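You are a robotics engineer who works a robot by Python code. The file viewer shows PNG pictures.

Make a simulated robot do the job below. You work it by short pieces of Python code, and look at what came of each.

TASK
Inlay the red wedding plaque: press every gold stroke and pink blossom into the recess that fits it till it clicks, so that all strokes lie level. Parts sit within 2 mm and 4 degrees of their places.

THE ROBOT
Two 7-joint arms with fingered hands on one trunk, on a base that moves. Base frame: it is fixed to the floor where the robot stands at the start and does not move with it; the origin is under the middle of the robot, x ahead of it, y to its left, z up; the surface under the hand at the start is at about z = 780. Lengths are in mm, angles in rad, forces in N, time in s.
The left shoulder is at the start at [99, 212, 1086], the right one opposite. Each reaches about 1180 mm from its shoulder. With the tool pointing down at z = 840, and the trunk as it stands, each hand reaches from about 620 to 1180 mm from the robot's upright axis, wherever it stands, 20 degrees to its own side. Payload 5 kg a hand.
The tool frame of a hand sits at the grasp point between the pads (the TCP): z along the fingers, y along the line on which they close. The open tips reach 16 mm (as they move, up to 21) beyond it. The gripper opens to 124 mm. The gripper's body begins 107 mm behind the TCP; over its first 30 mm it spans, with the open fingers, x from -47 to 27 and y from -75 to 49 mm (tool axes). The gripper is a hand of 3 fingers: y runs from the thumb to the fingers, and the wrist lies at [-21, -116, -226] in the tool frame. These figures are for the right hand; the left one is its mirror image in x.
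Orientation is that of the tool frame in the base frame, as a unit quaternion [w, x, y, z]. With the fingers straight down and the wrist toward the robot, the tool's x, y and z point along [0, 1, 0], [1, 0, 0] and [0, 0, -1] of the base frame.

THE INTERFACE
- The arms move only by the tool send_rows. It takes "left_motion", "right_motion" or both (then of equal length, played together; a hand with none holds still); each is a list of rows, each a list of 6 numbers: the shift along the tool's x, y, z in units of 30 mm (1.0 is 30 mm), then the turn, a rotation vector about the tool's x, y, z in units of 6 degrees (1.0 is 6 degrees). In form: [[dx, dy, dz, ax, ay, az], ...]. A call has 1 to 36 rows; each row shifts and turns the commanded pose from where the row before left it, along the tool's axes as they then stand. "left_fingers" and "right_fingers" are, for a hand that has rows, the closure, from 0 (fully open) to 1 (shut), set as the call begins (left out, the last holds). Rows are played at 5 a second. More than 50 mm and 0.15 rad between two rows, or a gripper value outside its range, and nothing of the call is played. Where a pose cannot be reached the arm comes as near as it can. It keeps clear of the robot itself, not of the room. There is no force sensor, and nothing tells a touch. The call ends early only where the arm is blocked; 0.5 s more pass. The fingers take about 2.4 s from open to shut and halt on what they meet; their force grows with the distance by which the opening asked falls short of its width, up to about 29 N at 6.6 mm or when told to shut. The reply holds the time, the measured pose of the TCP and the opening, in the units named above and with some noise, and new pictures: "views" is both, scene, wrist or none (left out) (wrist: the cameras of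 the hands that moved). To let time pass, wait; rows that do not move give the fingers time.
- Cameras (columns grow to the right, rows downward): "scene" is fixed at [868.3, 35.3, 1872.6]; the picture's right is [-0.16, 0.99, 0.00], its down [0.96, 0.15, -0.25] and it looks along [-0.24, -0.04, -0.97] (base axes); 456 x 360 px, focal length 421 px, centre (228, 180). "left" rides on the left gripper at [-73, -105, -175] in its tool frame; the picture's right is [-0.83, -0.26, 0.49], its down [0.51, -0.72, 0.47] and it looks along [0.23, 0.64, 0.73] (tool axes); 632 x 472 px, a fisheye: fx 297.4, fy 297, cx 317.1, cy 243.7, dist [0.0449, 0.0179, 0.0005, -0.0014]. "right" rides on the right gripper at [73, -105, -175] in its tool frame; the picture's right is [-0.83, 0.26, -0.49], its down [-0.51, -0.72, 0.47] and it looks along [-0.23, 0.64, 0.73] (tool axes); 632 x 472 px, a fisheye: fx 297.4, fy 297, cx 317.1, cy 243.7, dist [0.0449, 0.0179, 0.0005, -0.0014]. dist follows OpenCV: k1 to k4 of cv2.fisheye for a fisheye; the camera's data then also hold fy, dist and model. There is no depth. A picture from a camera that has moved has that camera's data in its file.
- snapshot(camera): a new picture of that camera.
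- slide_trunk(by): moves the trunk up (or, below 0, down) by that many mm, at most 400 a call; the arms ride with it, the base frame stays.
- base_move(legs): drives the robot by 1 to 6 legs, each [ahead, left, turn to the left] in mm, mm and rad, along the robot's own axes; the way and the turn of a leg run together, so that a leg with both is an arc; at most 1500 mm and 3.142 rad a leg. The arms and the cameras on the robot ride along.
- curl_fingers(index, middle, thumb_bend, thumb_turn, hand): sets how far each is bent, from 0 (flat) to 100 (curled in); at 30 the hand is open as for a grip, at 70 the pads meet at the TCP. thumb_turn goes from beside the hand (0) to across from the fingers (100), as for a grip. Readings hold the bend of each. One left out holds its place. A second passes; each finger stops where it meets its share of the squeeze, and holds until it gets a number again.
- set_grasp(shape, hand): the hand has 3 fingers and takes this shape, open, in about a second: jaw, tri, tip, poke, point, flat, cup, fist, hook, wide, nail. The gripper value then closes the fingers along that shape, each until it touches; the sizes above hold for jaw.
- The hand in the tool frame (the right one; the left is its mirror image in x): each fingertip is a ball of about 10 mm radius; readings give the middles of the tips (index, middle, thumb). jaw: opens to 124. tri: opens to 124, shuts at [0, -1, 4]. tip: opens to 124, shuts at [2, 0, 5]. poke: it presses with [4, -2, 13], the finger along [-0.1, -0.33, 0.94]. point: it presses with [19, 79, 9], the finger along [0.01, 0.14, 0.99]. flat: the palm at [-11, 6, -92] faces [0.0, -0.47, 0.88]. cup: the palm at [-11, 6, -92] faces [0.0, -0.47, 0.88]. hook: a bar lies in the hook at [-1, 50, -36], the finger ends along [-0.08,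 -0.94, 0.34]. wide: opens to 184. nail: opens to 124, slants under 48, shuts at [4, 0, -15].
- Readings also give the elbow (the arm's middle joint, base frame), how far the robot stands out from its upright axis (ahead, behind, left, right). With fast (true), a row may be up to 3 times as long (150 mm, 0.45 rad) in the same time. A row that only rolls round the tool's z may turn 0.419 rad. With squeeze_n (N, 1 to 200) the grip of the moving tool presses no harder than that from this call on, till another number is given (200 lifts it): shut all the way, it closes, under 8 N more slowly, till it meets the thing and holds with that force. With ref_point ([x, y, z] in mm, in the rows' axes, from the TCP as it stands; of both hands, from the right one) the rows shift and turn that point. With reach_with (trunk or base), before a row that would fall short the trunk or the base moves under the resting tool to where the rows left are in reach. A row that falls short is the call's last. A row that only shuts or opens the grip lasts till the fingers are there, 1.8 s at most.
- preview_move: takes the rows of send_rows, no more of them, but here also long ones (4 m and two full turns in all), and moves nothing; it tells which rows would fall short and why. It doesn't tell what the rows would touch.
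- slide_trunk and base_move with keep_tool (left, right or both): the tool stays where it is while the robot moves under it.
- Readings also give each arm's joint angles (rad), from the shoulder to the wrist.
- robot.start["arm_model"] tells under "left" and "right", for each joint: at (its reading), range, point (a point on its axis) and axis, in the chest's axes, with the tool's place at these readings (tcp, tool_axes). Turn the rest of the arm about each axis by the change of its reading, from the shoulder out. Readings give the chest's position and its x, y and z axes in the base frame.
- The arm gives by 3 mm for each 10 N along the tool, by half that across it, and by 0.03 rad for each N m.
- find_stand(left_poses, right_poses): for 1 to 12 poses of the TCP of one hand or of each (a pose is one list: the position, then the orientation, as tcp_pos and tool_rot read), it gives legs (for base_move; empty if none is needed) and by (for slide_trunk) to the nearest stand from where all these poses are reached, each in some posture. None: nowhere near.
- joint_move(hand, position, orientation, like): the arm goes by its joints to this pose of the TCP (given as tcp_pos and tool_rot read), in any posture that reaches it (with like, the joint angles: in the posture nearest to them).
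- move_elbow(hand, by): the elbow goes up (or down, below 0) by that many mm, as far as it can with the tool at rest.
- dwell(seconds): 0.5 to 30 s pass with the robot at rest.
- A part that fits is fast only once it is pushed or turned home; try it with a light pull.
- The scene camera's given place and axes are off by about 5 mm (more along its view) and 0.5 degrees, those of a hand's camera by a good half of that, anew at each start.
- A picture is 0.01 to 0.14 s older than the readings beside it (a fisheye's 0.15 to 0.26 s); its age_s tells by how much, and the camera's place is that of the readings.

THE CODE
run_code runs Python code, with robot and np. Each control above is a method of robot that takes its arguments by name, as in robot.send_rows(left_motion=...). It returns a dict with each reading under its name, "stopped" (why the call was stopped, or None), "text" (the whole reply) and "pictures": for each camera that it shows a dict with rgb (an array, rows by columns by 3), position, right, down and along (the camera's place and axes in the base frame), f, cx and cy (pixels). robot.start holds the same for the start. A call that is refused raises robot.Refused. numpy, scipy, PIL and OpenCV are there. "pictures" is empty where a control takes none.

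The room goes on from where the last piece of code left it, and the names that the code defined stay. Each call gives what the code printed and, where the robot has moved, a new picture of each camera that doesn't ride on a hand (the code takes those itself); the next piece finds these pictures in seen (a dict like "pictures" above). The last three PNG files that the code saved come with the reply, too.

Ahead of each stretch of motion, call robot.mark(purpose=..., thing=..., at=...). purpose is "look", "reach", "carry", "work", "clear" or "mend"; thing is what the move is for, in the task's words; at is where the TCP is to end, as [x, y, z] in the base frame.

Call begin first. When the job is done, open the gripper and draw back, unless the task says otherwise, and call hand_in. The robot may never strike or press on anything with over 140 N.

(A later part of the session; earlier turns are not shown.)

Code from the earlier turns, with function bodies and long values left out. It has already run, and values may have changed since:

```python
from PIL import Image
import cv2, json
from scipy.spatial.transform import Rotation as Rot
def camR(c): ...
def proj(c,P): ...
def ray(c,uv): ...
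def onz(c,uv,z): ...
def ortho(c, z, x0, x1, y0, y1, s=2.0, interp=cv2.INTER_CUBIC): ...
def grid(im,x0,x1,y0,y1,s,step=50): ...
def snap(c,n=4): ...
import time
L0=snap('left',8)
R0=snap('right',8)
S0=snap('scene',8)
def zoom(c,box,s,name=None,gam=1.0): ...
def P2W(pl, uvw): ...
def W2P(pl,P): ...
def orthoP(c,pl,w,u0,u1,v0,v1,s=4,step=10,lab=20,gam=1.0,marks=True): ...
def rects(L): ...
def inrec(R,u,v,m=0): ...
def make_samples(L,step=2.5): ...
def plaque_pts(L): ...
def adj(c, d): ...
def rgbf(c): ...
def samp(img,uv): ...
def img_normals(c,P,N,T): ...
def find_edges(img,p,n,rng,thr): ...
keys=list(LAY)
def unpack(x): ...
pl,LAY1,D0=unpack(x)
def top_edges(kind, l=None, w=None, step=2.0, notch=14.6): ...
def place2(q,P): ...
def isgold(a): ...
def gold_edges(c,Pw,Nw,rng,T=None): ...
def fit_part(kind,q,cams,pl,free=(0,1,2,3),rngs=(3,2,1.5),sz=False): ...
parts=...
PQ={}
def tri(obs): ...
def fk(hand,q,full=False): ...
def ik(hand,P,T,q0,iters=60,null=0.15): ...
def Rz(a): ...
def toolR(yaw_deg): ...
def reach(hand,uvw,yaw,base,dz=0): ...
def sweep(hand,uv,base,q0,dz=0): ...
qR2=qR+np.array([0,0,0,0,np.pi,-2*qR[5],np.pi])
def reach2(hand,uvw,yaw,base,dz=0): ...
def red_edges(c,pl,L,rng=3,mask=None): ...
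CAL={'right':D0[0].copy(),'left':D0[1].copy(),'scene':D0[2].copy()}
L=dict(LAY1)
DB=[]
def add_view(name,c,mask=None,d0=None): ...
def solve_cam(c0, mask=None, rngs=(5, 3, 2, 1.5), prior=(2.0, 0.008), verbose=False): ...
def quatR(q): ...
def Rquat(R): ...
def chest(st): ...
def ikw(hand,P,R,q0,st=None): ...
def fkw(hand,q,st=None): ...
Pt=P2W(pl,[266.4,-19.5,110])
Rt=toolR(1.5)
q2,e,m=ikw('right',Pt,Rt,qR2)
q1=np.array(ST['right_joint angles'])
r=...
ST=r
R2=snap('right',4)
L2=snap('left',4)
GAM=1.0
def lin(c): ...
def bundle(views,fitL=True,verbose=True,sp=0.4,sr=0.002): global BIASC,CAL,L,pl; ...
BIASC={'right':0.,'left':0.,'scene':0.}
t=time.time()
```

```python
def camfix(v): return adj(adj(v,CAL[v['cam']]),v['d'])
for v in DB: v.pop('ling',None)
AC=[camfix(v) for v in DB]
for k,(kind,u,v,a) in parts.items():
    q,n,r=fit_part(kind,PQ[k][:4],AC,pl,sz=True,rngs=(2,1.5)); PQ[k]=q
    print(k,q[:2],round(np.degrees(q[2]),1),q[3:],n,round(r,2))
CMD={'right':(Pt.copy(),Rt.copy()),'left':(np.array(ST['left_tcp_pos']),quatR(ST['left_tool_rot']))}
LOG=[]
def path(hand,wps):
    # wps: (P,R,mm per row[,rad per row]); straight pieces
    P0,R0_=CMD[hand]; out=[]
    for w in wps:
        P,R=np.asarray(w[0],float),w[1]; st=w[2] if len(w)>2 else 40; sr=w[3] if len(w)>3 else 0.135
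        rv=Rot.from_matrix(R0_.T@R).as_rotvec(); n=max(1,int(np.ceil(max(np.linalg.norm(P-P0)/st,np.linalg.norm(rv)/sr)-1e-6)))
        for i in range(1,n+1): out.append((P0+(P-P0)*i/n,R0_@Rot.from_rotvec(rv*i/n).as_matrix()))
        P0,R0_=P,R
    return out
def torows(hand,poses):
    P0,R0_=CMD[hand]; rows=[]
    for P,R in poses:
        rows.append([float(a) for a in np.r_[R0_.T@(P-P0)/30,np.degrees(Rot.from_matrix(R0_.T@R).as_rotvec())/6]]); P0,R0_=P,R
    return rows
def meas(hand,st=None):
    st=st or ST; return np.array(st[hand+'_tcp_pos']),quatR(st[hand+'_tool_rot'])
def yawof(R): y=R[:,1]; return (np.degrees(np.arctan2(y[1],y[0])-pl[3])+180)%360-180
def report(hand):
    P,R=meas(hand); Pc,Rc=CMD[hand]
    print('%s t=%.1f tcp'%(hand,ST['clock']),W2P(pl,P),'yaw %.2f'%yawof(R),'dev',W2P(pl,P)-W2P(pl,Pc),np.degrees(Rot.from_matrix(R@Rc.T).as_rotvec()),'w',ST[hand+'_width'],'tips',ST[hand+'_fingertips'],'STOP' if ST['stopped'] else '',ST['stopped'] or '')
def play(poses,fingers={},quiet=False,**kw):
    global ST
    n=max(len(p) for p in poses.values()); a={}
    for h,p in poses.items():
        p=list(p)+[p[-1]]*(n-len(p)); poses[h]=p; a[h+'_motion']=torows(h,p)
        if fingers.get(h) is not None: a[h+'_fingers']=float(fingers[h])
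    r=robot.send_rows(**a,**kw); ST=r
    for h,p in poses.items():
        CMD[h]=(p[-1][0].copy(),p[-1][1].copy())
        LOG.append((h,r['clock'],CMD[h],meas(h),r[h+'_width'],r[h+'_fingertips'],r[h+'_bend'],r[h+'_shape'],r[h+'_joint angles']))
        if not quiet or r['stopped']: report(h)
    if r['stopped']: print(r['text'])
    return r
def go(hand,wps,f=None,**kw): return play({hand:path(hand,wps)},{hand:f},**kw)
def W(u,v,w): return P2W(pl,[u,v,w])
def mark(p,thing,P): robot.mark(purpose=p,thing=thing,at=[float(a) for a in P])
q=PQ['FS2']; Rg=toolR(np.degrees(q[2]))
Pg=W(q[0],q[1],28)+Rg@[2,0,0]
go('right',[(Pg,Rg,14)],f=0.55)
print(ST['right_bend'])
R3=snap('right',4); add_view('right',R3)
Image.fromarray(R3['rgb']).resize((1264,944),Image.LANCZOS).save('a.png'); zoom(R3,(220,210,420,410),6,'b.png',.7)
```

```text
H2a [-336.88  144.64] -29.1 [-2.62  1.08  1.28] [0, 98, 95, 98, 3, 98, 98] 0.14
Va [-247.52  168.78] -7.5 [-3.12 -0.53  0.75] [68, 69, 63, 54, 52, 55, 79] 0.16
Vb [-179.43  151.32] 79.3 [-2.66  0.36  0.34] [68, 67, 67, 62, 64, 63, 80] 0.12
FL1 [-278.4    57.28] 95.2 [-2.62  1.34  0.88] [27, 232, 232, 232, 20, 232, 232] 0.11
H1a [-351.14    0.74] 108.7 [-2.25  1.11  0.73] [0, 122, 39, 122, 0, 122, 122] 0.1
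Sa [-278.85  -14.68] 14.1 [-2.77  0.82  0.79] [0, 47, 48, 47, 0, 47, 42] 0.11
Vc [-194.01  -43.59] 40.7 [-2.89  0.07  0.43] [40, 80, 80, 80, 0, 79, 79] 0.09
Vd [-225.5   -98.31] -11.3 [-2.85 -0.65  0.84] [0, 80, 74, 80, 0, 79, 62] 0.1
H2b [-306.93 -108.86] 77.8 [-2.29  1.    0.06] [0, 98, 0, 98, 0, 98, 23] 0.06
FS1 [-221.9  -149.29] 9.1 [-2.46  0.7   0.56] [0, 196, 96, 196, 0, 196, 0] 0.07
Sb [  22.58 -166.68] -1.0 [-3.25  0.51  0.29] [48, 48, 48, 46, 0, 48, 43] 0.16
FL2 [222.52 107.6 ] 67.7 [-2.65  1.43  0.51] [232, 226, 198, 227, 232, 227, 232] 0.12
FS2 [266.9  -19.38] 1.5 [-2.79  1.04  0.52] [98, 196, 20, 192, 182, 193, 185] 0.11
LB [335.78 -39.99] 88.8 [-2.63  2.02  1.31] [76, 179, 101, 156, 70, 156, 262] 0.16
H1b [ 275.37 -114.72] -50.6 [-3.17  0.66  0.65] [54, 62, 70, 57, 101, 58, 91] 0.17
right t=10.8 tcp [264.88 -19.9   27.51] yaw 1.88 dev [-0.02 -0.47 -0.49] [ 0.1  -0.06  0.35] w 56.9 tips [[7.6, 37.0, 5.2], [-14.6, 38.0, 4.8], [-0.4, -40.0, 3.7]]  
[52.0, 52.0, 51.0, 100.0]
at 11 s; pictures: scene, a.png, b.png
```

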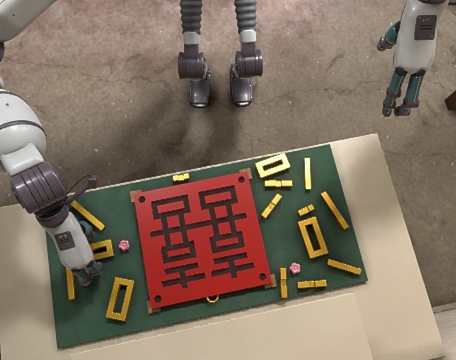

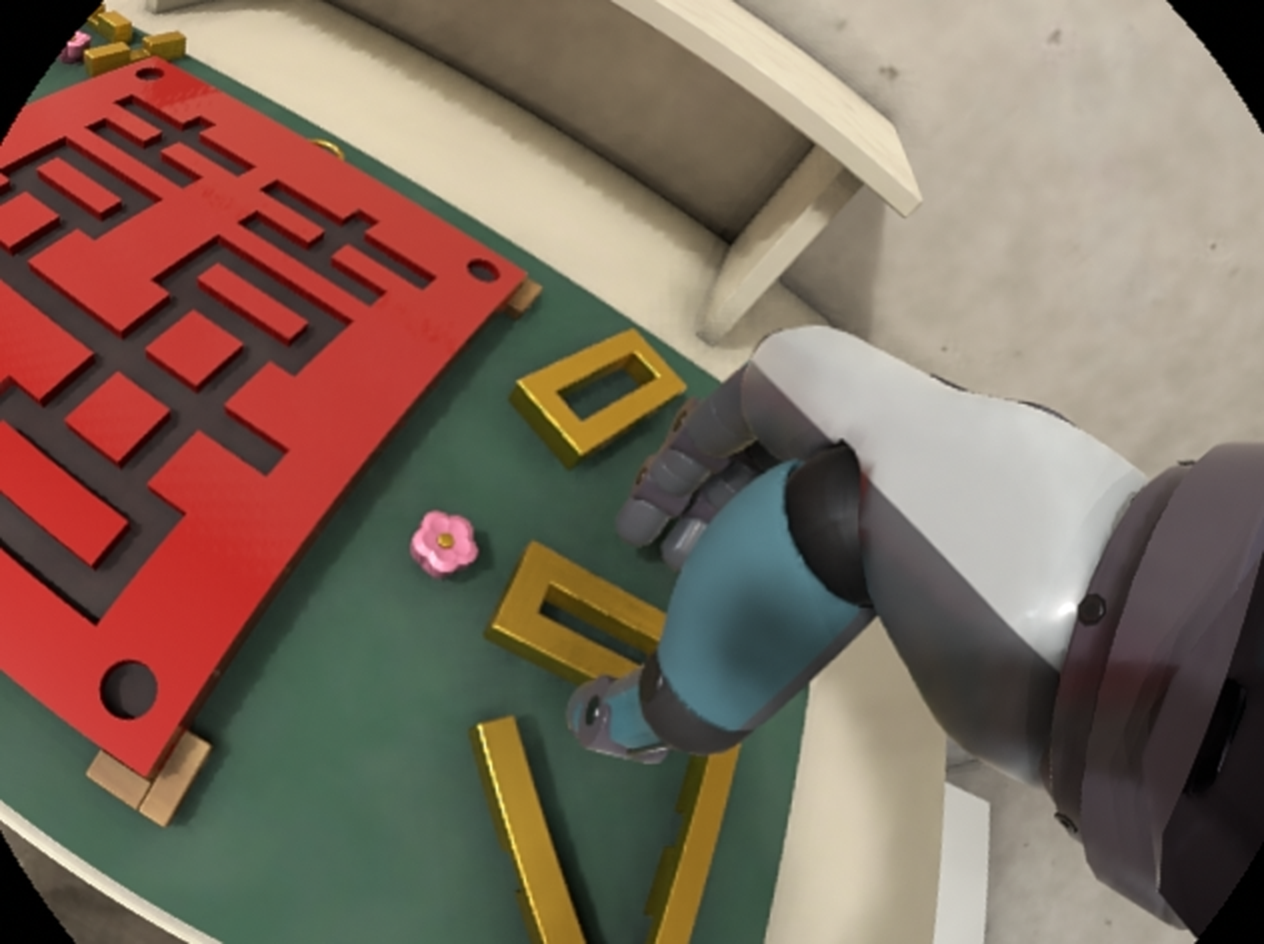

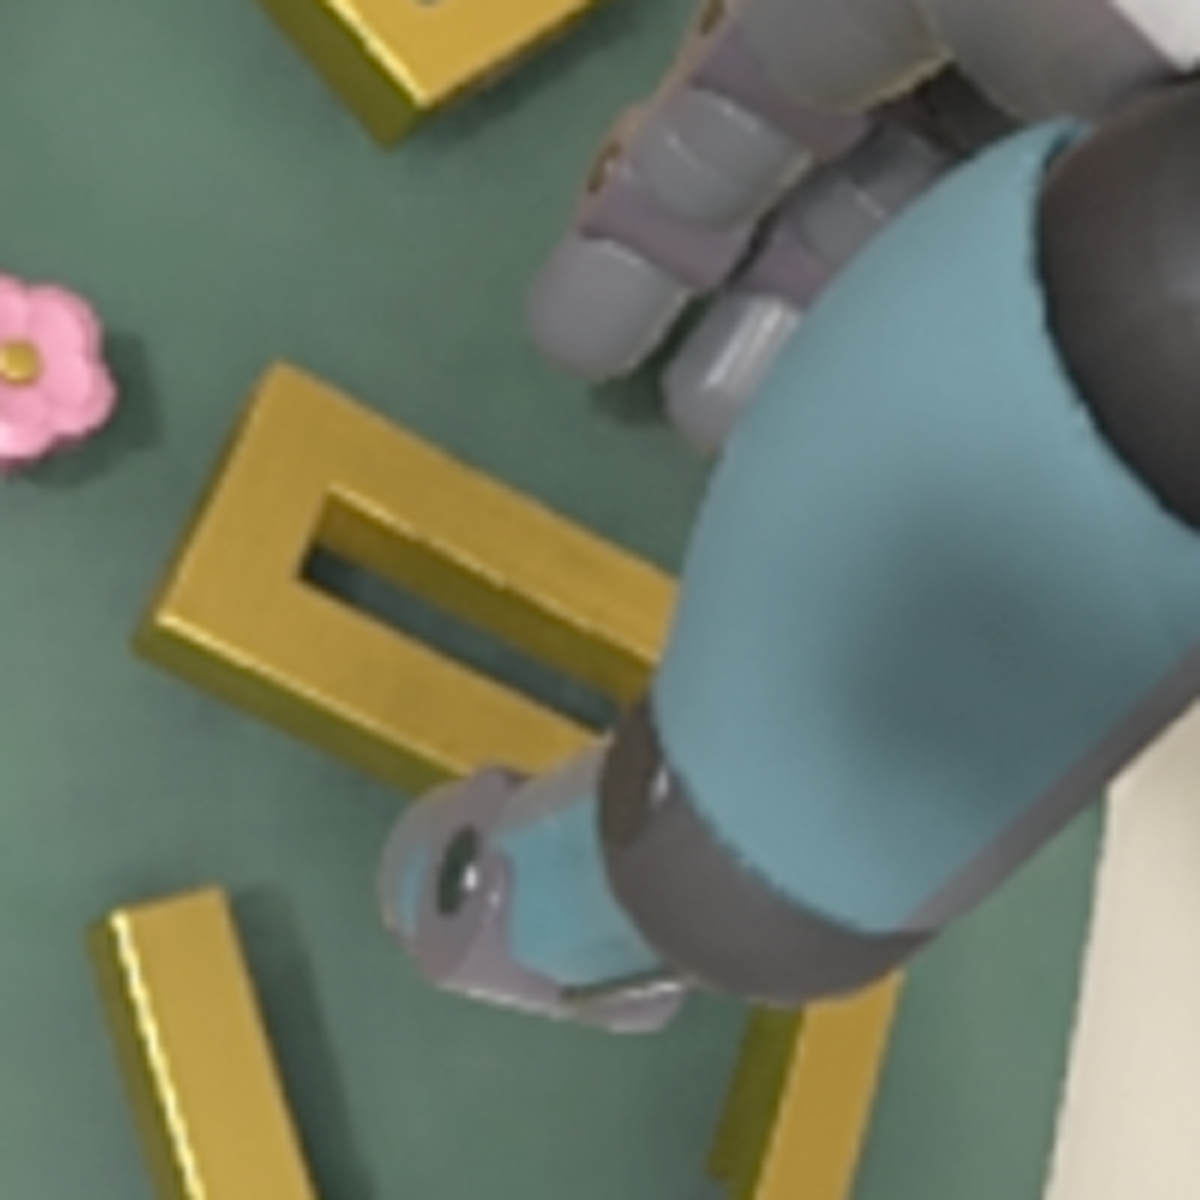

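```python
bundle(DB)
def wall(c,p0,p1,w0,w1,s=16,sl=8):
    ln=np.linalg.norm(np.subtract(p1,p0)); t=np.linspace(0,1,int(ln*sl)); ws=w1-(np.arange(int((w1-w0)*s))+.5)/s
    Wv,T=np.meshgrid(ws,t,indexing='ij')
    P=np.stack([p0[0]+T*(p1[0]-p0[0]),p0[1]+T*(p1[1]-p0[1]),Wv],-1)
    return ws,samp(rgbf(c),proj(c,P2W(pl,P)))
def prof(c,p0,p1,w0,w1,name):
    ws,im=wall(c,p0,p1,w0,w1,s=2); m=im.mean(1); print(name); print(' w',ws[::1]); print(' R',m[:,0].astype(int)); print(' G',m[:,1].astype(int)); print(' B',m[:,2].astype(int))
np.set_printoptions(linewidth=260)
c3=camfix(R3); c2=camfix(R2)
vv=L['v3']+L['h3']/2
prof(c3,(30,vv),(95,vv),-10,3,'recess far wall R3')
prof(c2,(30,vv),(95,vv),-10,3,'recess far wall R2')
uu=L['cu']+L['du']-L['W']/2
prof(c3,(uu,-20),(uu,0),-10,3,'recess side wall R3')
AC=[camfix(v) for v in DB]
q,n,r=fit_part('FL',PQ['FL2'][:4],AC,pl,sz=True,rngs=(2,1.5)); print(q,n,r); PQ['FL2']=q
e=place2(q,np.array([[-48,-18,0],[-48,18,0.]])); prof(c3,e[0],e[1],-23,1,'FL2 end R3')
q,n,r=fit_part('FS',PQ['FS2'][:4],AC,pl,sz=True,rngs=(2,1.5)); print(q,n,r); PQ['FS2']=q
e=place2(q,np.array([[-36,-21,0],[-15,-21,0.]])); prof(c3,e[0],e[1],-23,1,'FS2 side R3')
e=place2(q,np.array([[-24,7,0],[0,7,0.]])); prof(c3,e[0],e[1],-23,1,'FS2 inner R3')
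def drawball(im,c,P,rad,box,s,col):
    d=P-c['position']; d/=np.linalg.norm(d); a=np.cross(d,[1,0,0.]); a/=np.linalg.norm(a); b=np.cross(d,a); t=np.linspace(0,6.283,40)
    uv=(proj(c,P+rad*(np.cos(t)[:,None]*a+np.sin(t)[:,None]*b))-box[:2]+.5)*s-.5
    cv2.polylines(im,[np.round(uv).astype(np.int32)],True,col,1)
box=np.array([260,220,380,400]); im=zoom(R3,box,7,gam=.7); P,R=meas('right')
for tp in ST['right_fingertips']: drawball(im,adj(R3,CAL['right']),P+R@tp,10,box,7,(255,0,0)); drawball(im,R3,P+R@tp,10,box,7,(0,0,255))
Image.fromarray(im).save('a.png')
q=PQ['FL2']; ims=[]
for c in (AC[1],AC[3],c3):
    e=place2(q,np.array([[-55,24,0],[55,24,0.]])) if c is not c3 else place2(q,np.array([[-55,-24,0],[55,-24,0.]]))
    ims.append(wall(c,e[0],e[1],-26,4,s=10,sl=10)[1][:,:1099])
Image.fromarray((255*(np.clip(np.vstack(ims),0,255)/255)**.6).astype(np.uint8)).save('b.png')
```

```text
pl [760.99 -42.11 800.31] 20.5 sd [1.15 1.13 1.54] rms [0.13 0.1  0.12 0.1  0.08 0.09 0.1  0.07]
{'PU': 150.81, 'PV': 146.11, 'hu': 131.59, 'hv': 126.73, 'hr': 9.22, 'cu': 62.26, 'W': 14.86, 'v1': 94.57, 'l1': 109.35, 'vt': 115.73, 'v2': 66.44, 'l2': 85.23, 'v3': 25.23, 'h3': 43.01, 'l3': 85.19, 'du': 22.11, 'v4': -32.09, 'l4': 250.02, 'v5': -92.47, 'h5': 49.1, 'l5': 97.18} bias {'right': 0.18, 'left': 0.21, 'scene': 0.22}
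right [ 2.82  2.68 -2.88] [0.32 0.11 0.41] sd [1.23 1.29 1.26]
left [-0.65 -0.17  3.38] [ 0.03 -0.12 -0.07] sd [1.31 1.31 1.31]
scene [ 2.47  2.12 -0.4 ] [-0.26  0.4   0.08] sd [2.52 2.51 2.01]
  right [-0.05  2.34 -0.62] [ 0.07  0.01 -0.02]
  left [ 0.89 -0.53 -0.39] [-0.09  0.03 -0.03]
  right [-0.39 -0.72  0.2 ] [-0.08 -0.12  0.02]
  left [ 0.08 -0.11  0.02] [ 0.06 -0.06 -0.01]
  right [-0.12 -0.14 -0.07] [ 0.21 -0.09 -0.05]
  left [-0.08  0.23 -0.08] [0.04 0.02 0.08]
  scene [ 0.  0. -0.] [ 0. -0. -0.]
  right [0.39 0.48 0.05] [0.01 0.07 0.  ]
recess far wall R3
 w [ 2.75  2.25  1.75  1.25  0.75  0.25 -0.25 -0.75 -1.25 -1.75 -2.25 -2.75 -3.25 -3.75 -4.25 -4.75 -5.25 -5.75 -6.25 -6.75 -7.25 -7.75 -8.25 -8.75 -9.25 -9.75]
 R [191 190 187 181 170 155 137 120 106  96  90  87  85  82  80  79  77  76  74  72  70  67  64  63  62  62]
 G [63 64 65 63 57 47 34 23 14  8  6  7  8 10 14 18 24 30 36 41 45 47 49 50 50 51]
 B [57 58 59 57 51 42 30 19 10  6  4  5  6  9 12 17 23 29 35 40 44 46 47 48 49 49]
recess far wall R2
 w [ 2.75  2.25  1.75  1.25  0.75  0.25 -0.25 -0.75 -1.25 -1.75 -2.25 -2.75 -3.25 -3.75 -4.25 -4.75 -5.25 -5.75 -6.25 -6.75 -7.25 -7.75 -8.25 -8.75 -9.25 -9.75]
 R [179 176 171 164 155 145 133 121 110 100  92  86  82  79  77  76  76  75  73  72  70  68  66  64  62  61]
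 G [60 59 57 53 48 41 33 26 19 13 10  9 10 12 16 20 25 30 34 37 40 42 44 45 46 47]
 B [54 53 51 48 43 37 30 22 16 11  7  6  8 10 14 19 24 28 32 36 39 41 42 44 45 45]
recess side wall R3
 w [ 2.75  2.25  1.75  1.25  0.75  0.25 -0.25 -0.75 -1.25 -1.75 -2.25 -2.75 -3.25 -3.75 -4.25 -4.75 -5.25 -5.75 -6.25 -6.75 -7.25 -7.75 -8.25 -8.75 -9.25 -9.75]
 R [193 191 187 179 166 148 125 101  80  62  50  43  39  37  37  37  39  42  45  46  48  48  48  48  48  48]
 G [64 66 67 66 60 51 38 23 11  3  0 -1  0  2  5 10 15 21 26 31 34 36 37 38 38 39]
 B [58 60 61 60 55 46 33 20  9  1 -1 -1  0  1  4  8 14 20 25 30 33 35 36 37 37 37]
[222.64 107.7    1.18  -2.58   1.42   0.43] [232, 227, 198, 227, 232, 227, 232, 232] 0.12416612987450693
FL2 end R3
 w [  0.75   0.25  -0.25  -0.75  -1.25  -1.75  -2.25  -2.75  -3.25  -3.75  -4.25  -4.75  -5.25  -5.75  -6.25  -6.75  -7.25  -7.75  -8.25  -8.75  -9.25  -9.75 -10.25 -10.75 -11.25 -11.75 -12.25 -12.75 -13.25 -13.75 -14.25 -14.75 -15.25 -15.75 -16.25 -16.75 -17.25
 -17.75 -18.25 -18.75 -19.25 -19.75 -20.25 -20.75 -21.25 -21.75 -22.25 -22.75]
 R [181 188 200 214 224 225 213 190 158 125  96  76  65  61  62  63  64  65  65  65  64  64  63  63  63  62  62  62  61  61  60  59  58  57  56  56  56  57  57  57  57  56  55  55  55  54  54  55]
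 G [139 149 163 180 194 198 190 170 142 111  86  68  59  57  58  60  61  62  62  62  61  61  61  60  60  60  59  59  58  58  57  57  57  57  58  60  62  65  67  70  71  72  73  73  74  74  74  75]
 B [37 44 57 73 87 93 89 75 54 31 13  3  0  2  6 10 12 14 14 14 14 14 14 13 13 13 13 13 13 13 14 15 17 20 24 29 35 40 46 51 54 57 59 60 61 61 62 62]
[267.17 -19.35   0.03  -2.85   1.03   0.4 ] [98, 196, 20, 192, 182, 193, 185, 136] 0.11917898258173835
FS2 side R3
 w [  0.75   0.25  -0.25  -0.75  -1.25  -1.75  -2.25  -2.75  -3.25  -3.75  -4.25  -4.75  -5.25  -5.75  -6.25  -6.75  -7.25  -7.75  -8.25  -8.75  -9.25  -9.75 -10.25 -10.75 -11.25 -11.75 -12.25 -12.75 -13.25 -13.75 -14.25 -14.75 -15.25 -15.75 -16.25 -16.75 -17.25
 -17.75 -18.25 -18.75 -19.25 -19.75 -20.25 -20.75 -21.25 -21.75 -22.25 -22.75]
 R [159 165 170 173 172 166 155 141 125 110  96  85  76  71  68  67  66  66  67  67  67  67  66  66  66  66  65  65  64  64  63  62  61  61  60  60  60  60  60  61  61  61  60  60  60  59  59  58]
 G [124 131 137 142 142 139 131 119 106  93  82  74  68  64  63  63  63  64  64  64  65  64  64  64  63  63  63  62  62  61  61  61  61  61  62  63  64  66  68  70  71  72  73  74  75  75  75  76]
 B [42 49 55 60 62 60 54 45 36 26 19 13 10 10 10 12 14 16 17 18 19 19 19 19 19 19 19 19 19 20 21 22 24 26 29 33 36 41 45 49 53 56 58 60 62 63 64 64]
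FS2 inner R3
 w [  0.75   0.25  -0.25  -0.75  -1.25  -1.75  -2.25  -2.75  -3.25  -3.75  -4.25  -4.75  -5.25  -5.75  -6.25  -6.75  -7.25  -7.75  -8.25  -8.75  -9.25  -9.75 -10.25 -10.75 -11.25 -11.75 -12.25 -12.75 -13.25 -13.75 -14.25 -14.75 -15.25 -15.75 -16.25 -16.75 -17.25
 -17.75 -18.25 -18.75 -19.25 -19.75 -20.25 -20.75 -21.25 -21.75 -22.25 -22.75]
 R [139 143 147 149 149 144 135 123 109  96  85  77  73  71  70  70  71  71  71  71  71  71  71  71  70  70  70  69  68  67  66  64  63  61  58  55  51  47  43  40  37  34  33  32  31  31  31  30]
 G [106 110 115 118 119 116 109  98  86  74  65  58  55  54  54  55  56  56  56  57  57  57  57  57  57  56  56  56  55  55  54  53  53  52  51  49  47  45  43  41  40  39  38  38  38  38  38  38]
 B [33 37 41 45 47 46 41 33 24 15  8  4  3  4  5  7  8  9 10 10 11 11 11 11 11 11 11 11 12 12 13 14 16 18 19 21 22 24 25 25 26 27 29 30 31 31 32 32]
at 11 s; pictures: a.png, b.png
```

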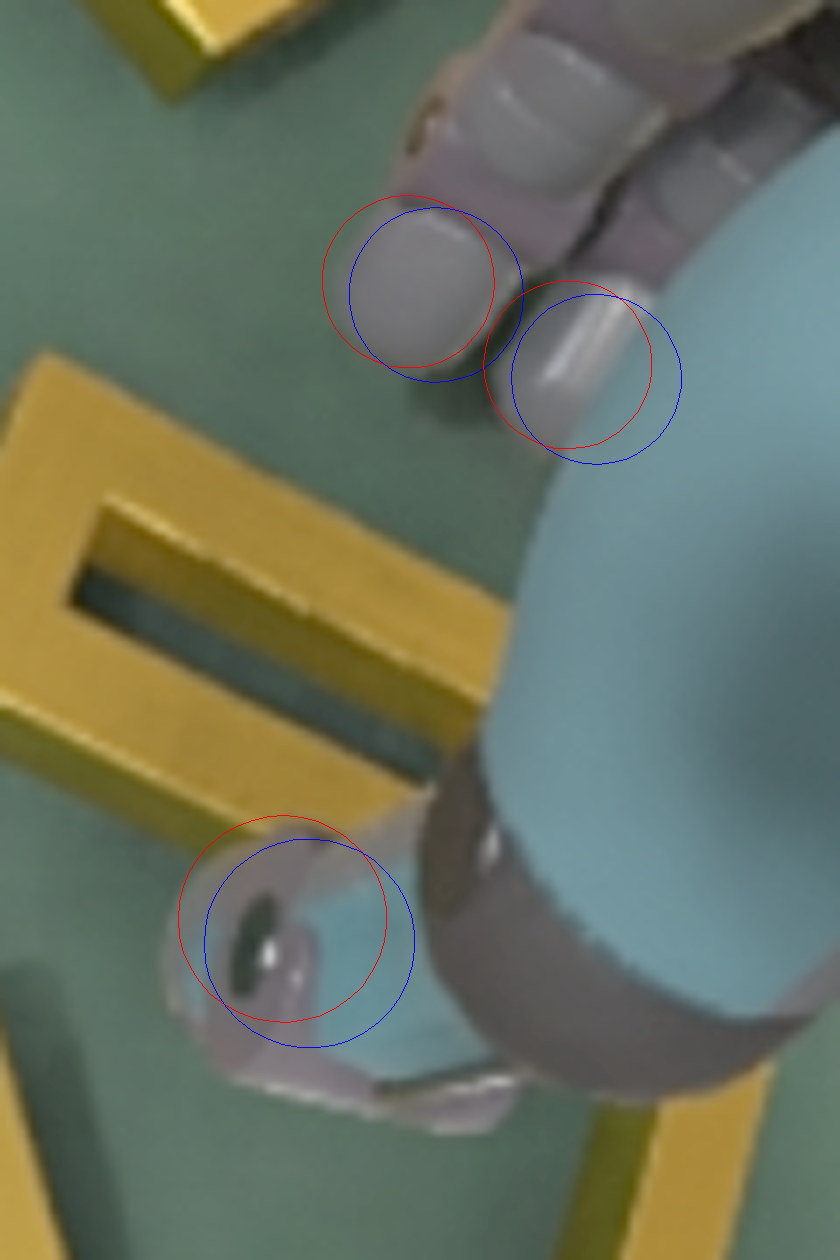

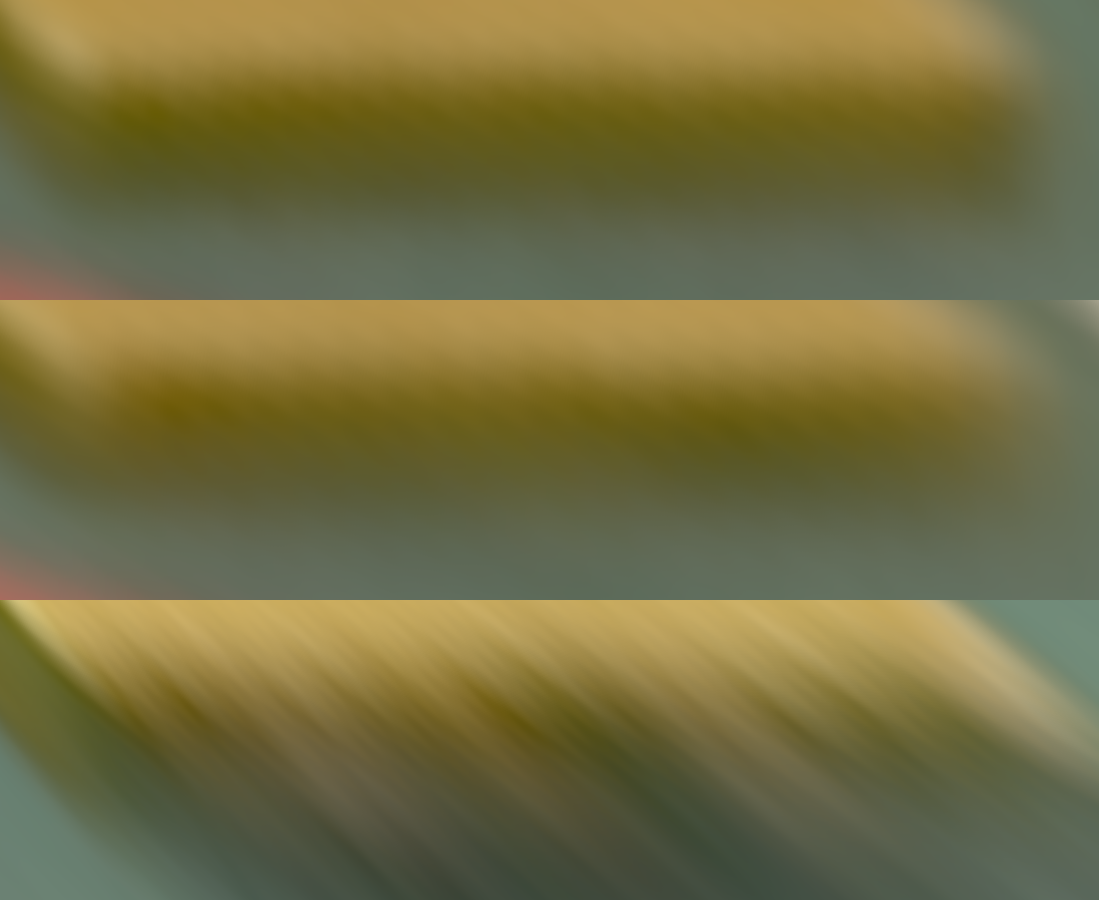

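```python
MNT={}
def mount_from(c,hand):
    P,R=meas(hand); return R.T@(c['position']-P),R.T@camR(c).T
ms={'right':[mount_from(R3,'right')]}
print(ms)
def look(hand,n=3,mask=None,keep=True):
    c=snap(hand,n); c['cam']=hand; c['mask']=mask; c['st']=ST; c['cmd']=(CMD[hand][0].copy(),CMD[hand][1].copy())
    ms.setdefault(hand,[]).append(mount_from(c,hand))
    q=solve_cam(adj(c,CAL[hand]),mask); c['d']=q['dd']; q['raw']=c
    if keep and q['nfit']>250: DB.append(c)
    return q
def vtcp(q):
    # TCP pose that goes with the camera as the plaque has it
    hand=q['cam']; t=np.mean([m[0] for m in ms[hand]],0); A=np.mean([m[1] for m in ms[hand]],0); u,s,vt=np.linalg.svd(A); A=u@vt
    c0=dict(position=t,right=A[:,0],down=A[:,1],along=A[:,2]); c1=adj(c0,CAL[hand])
    R=camR(q).T@camR(c1); P=q['position']-R@c1['position']; return P,R
def vrep(q):
    P,R=vtcp(q); Pc,Rc=q['cmd']
    print(' vis tcp',W2P(pl,P),'yaw %.2f'%yawof(R),'dev',W2P(pl,P)-W2P(pl,Pc),np.degrees(Rot.from_matrix(R@Rc.T).as_rotvec()),'n',q['nfit'],'rms %.2f'%q['rms'])
BIAS=0.19
R3['cmd']=CMD['right']; q3=solve_cam(adj(R3,CAL['right'])); vrep(q3)
q=PQ['FS2']; Rg=toolR(np.degrees(q[2])-0.3)
Pg=W(q[0],q[1]+1,-4.5)+Rg@[2,0,0]
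go('right',[(Pg+[0,0,6],Rg,9),(Pg,Rg,3)])
c=look('right'); vrep(c); print(ST['right_bend'])
zoom(c,(220,210,420,410),6,'b.png',.7)
```

```text
{'right': [(array([  73.69, -105.69, -173.69]), array([[-0.83, -0.51, -0.23],
       [ 0.26, -0.72,  0.64],
       [-0.49,  0.47,  0.73]]))]}
 vis tcp [263.96 -18.98  27.88] yaw 1.95 dev [-0.33  0.13 -0.49] [0.12 0.02 0.37] n 1014 rms 0.07
right t=12.3 tcp [264.32 -19.17   5.29] yaw 1.10 dev [-0.86 -0.78  9.79] [ 0.09 -0.06 -0.15] w 56.1 tips [[7.6, 37.0, 5.2], [-14.6, 38.0, 4.8], [-0.2, -38.6, 3.0]]  
 vis tcp [262.93 -18.92   3.85] yaw 1.29 dev [-2.24 -0.53  8.35] [ 0.29 -0.23  0.04] n 915 rms 0.07
[52.0, 52.0, 52.0, 100.0]
at 12 s; pictures: scene, b.png
```

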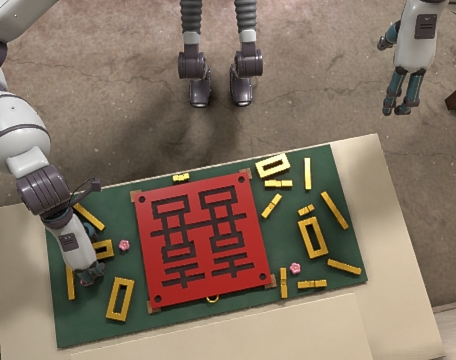

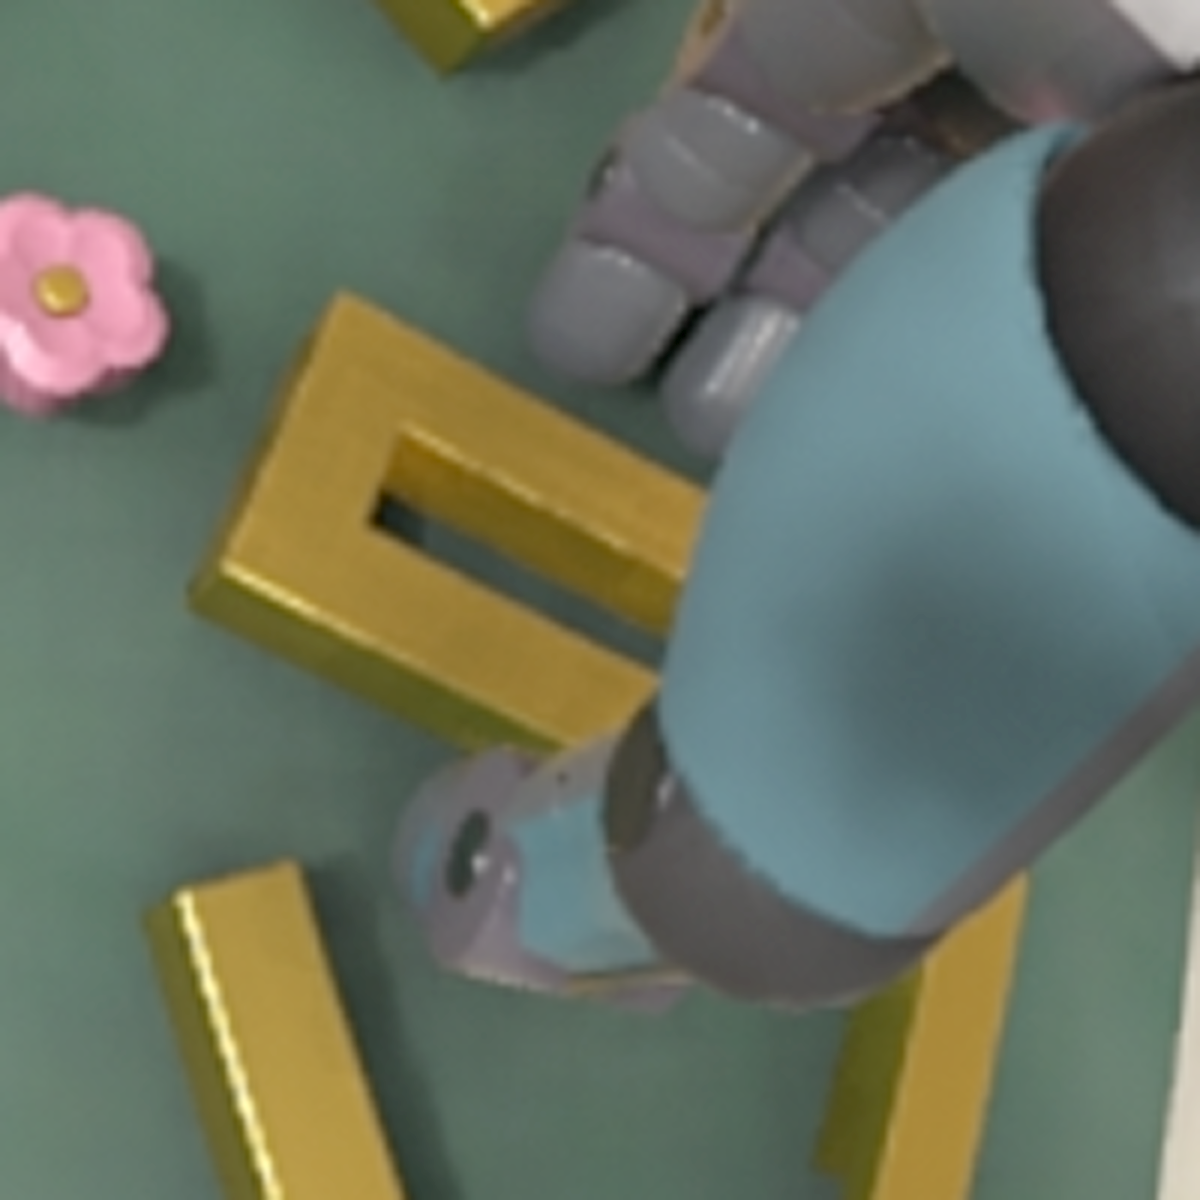

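```python
print(ST['text'])
c=look('right',2,keep=False); vrep(c); print(c['raw']['position'],c['raw']['age_s'],ms['right'][-1][0],ms['right'][-2][0])
cl=look('left',6); vrep(cl)
P,R=vtcp(c)
box=np.array([540,20,632,110]); im=zoom(cl,box,14,gam=.7)
for tp in ST['right_fingertips']: drawball(im,cl,P+R@tp,10,box,14,(255,0,0))
Image.fromarray(im).save('a.png')
box=np.array([260,220,380,400]); im=zoom(c,box,7,gam=.6)
for tp in ST['right_fingertips']: drawball(im,c,P+R@tp,10,box,7,(255,0,0))
Image.fromarray(im).save('b.png')
Image.fromarray(c['rgb']).resize((1264,944),Image.LANCZOS).save('c.png')
```

```text
clock: 12.3
left_tcp_pos: [410.7, 296.2, 1103.3]
left_tool_rot: [0.001, 0.634, 0.774, 0.0]
left_width: 123.7
left_shape: jaw
left_bend: [30.0, 30.0, 30.0, 97.0]
left_fingertips: [[-9.0, 70.9, 3.9], [16.0, 70.5, 5.1], [0.4, -72.1, 3.0]]
left_joint angles: [1.703, 1.101, -0.257, 2.314, 1.381, -2.007, 0.862]
left_elbow: [120.6, 547.6, 1010.8]
right_tcp_pos: [835.6, -296.4, 805.6]
right_tool_rot: [0.0, 0.562, 0.827, 0.001]
right_width: 56.1
right_shape: jaw
right_bend: [52.0, 52.0, 52.0, 100.0]
right_fingertips: [[7.6, 37.0, 5.2], [-14.6, 38.0, 4.8], [-0.2, -38.6, 3.0]]
right_joint angles: [1.719, 0.995, -1.028, 1.686, 1.059, -1.134, 0.461]
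right_elbow: [405.2, -648.5, 973.1]
right joints allow a turn about the tool's z of: [2.618, -3.142]
trunk travel left (down, up): [-275.0, 288.0]
robot x, y, heading: [-65.1, -132.1, 0.193]
stands out: [936.0, 298.0, 731.0, 688.0]
chest position: [15.6, -118.1, 1097.6]
chest axes: [[0.7929, 0.1578, -0.5885], [-0.1956, 0.9807, -0.0005], [0.5771, 0.1155, 0.8085]]
 vis tcp [262.7  -19.14   3.79] yaw 1.25 dev [-2.47 -0.75  8.29] [ 0.27 -0.23  0.  ] n 915 rms 0.07
[ 711.6 -268.7  979.6] 0.257 [  71.6  -104.8  -174.09] [  71.6  -104.8  -174.09]
 vis tcp [-439.45 -210.08  302.16] yaw -9.13 dev [-0.04 -2.85  1.08] [-0.07 -0.03  0.01] n 1492 rms 0.08
at 12 s; pictures: a.png, b.png, c.png
```

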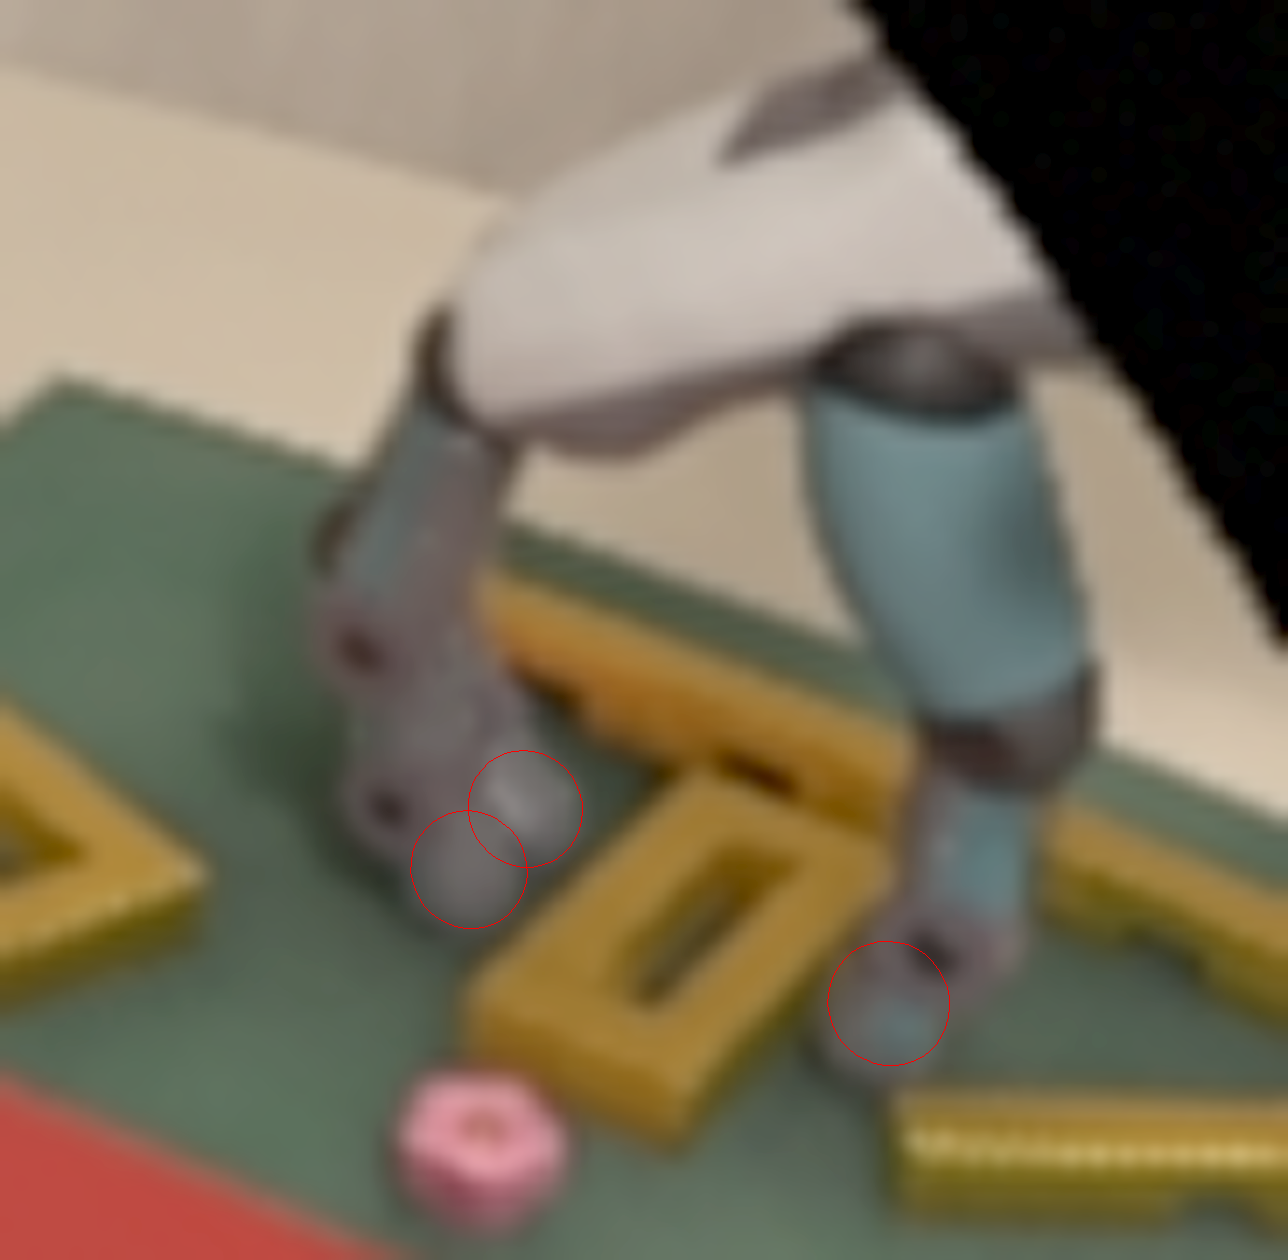

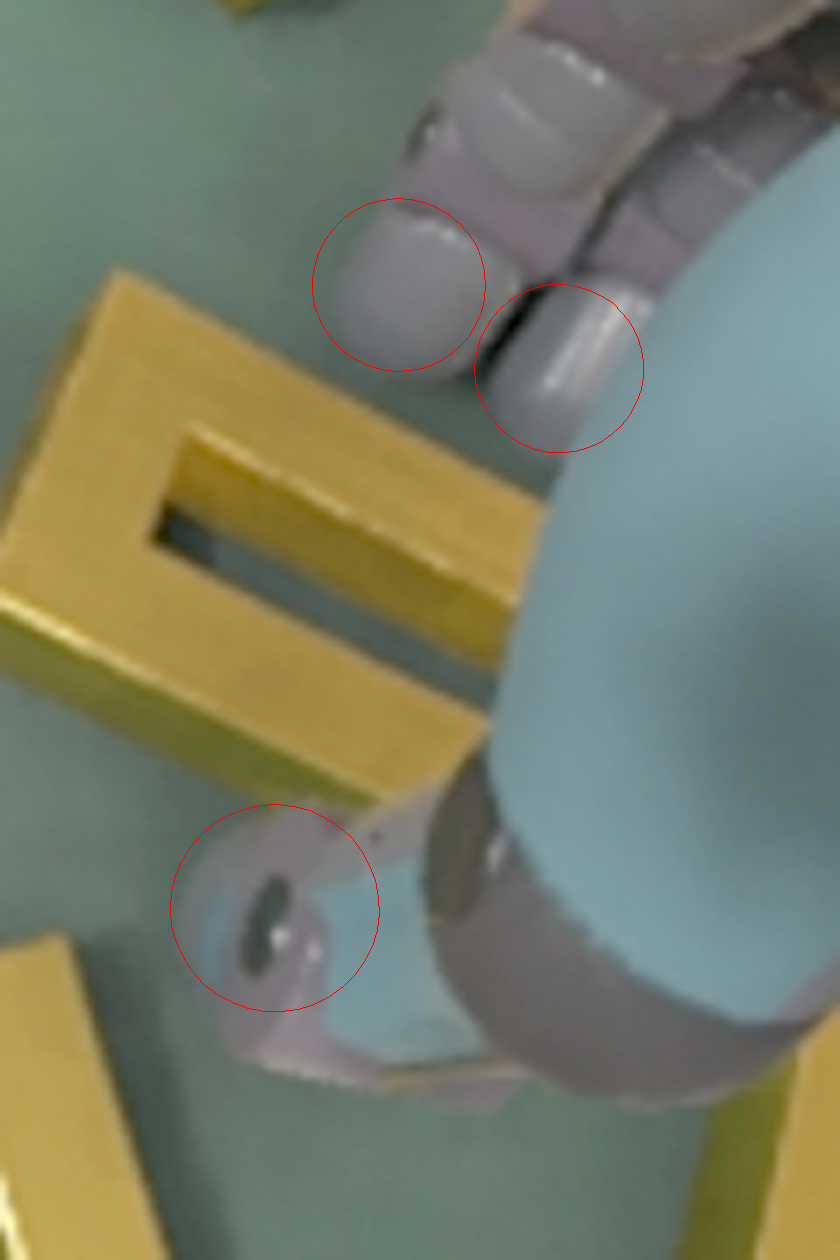

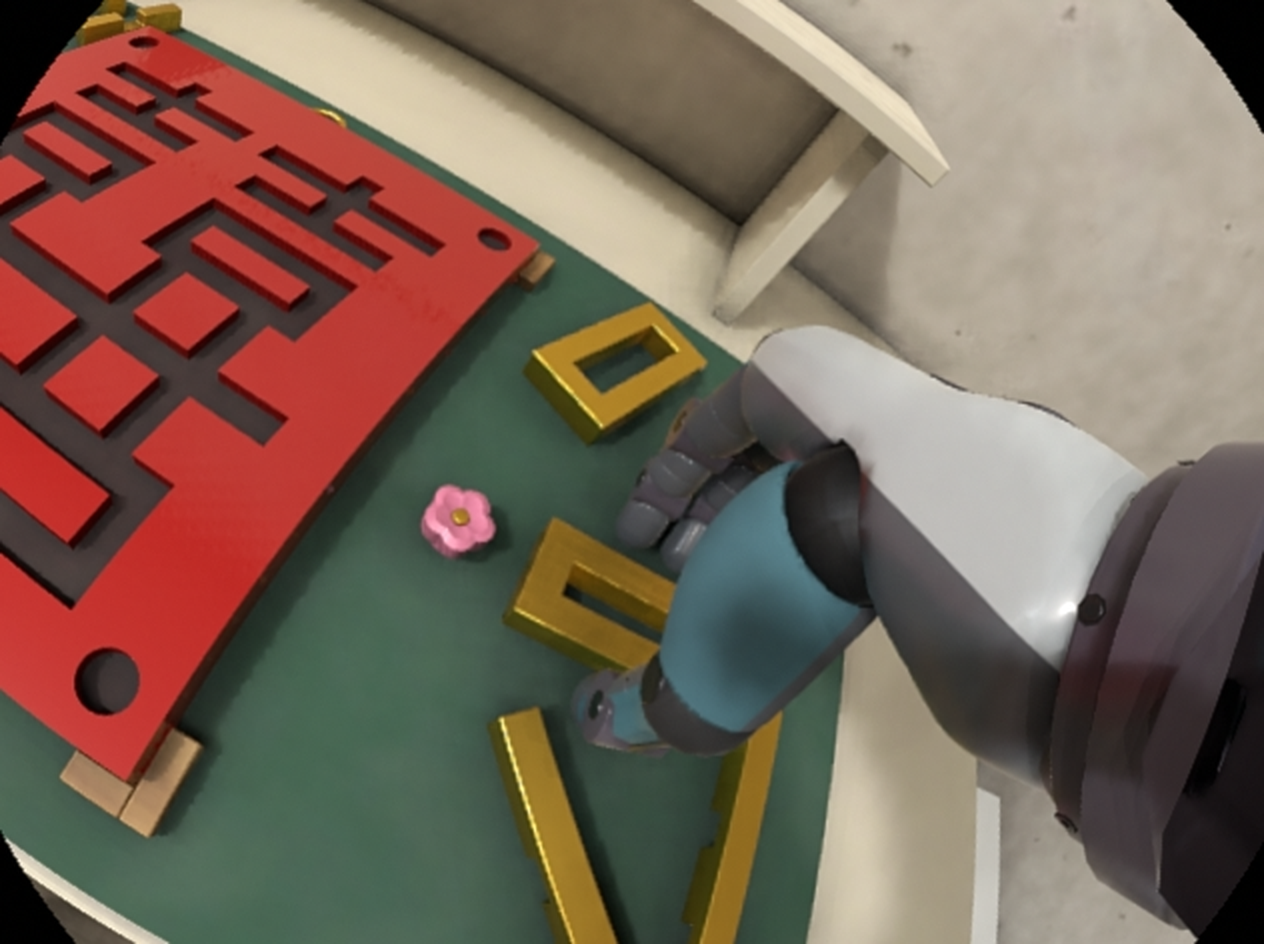

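```python
Pg=W(q[0],q[1]+1,7)+Rg@[2,0,0]
go('right',[(Pg,Rg,6)])
c=look('right'); vrep(c); print(ST['right_bend'],ms['right'][-1][0],ST['chest position'],ST['chest axes'])
cl2=look('left',6); vrep(cl2)
P,R=vtcp(c)
box=np.array([540,20,632,110]); im=zoom(cl2,box,14,gam=.7)
Image.fromarray(im).save('a.png')
```

```text
right t=13.1 tcp [263.73 -17.88   7.59] yaw 1.36 dev [-1.44  0.51  0.59] [0.16 0.03 0.1 ] w 55.0 tips [[9.0, 38.0, 5.7], [-14.6, 38.0, 4.8], [0.2, -39.0, 4.8]]  
 vis tcp [262.29 -19.06   4.62] yaw 1.31 dev [-2.88 -0.67 -2.38] [0.09 0.24 0.06] n 919 rms 0.07
[51.0, 52.0, 53.0, 100.0] [  73.3  -105.16 -171.95] [18.9, -118.8, 1099.3] [[0.7918, 0.158, -0.59], [-0.1957, 0.9807, 0.0], [0.5786, 0.1155, 0.8074]]
 vis tcp [-438.42 -207.96  300.87] yaw -9.11 dev [ 0.98 -0.73 -0.22] [-0.03  0.03  0.03] n 1495 rms 0.08
at 13 s; pictures: scene, a.png
```

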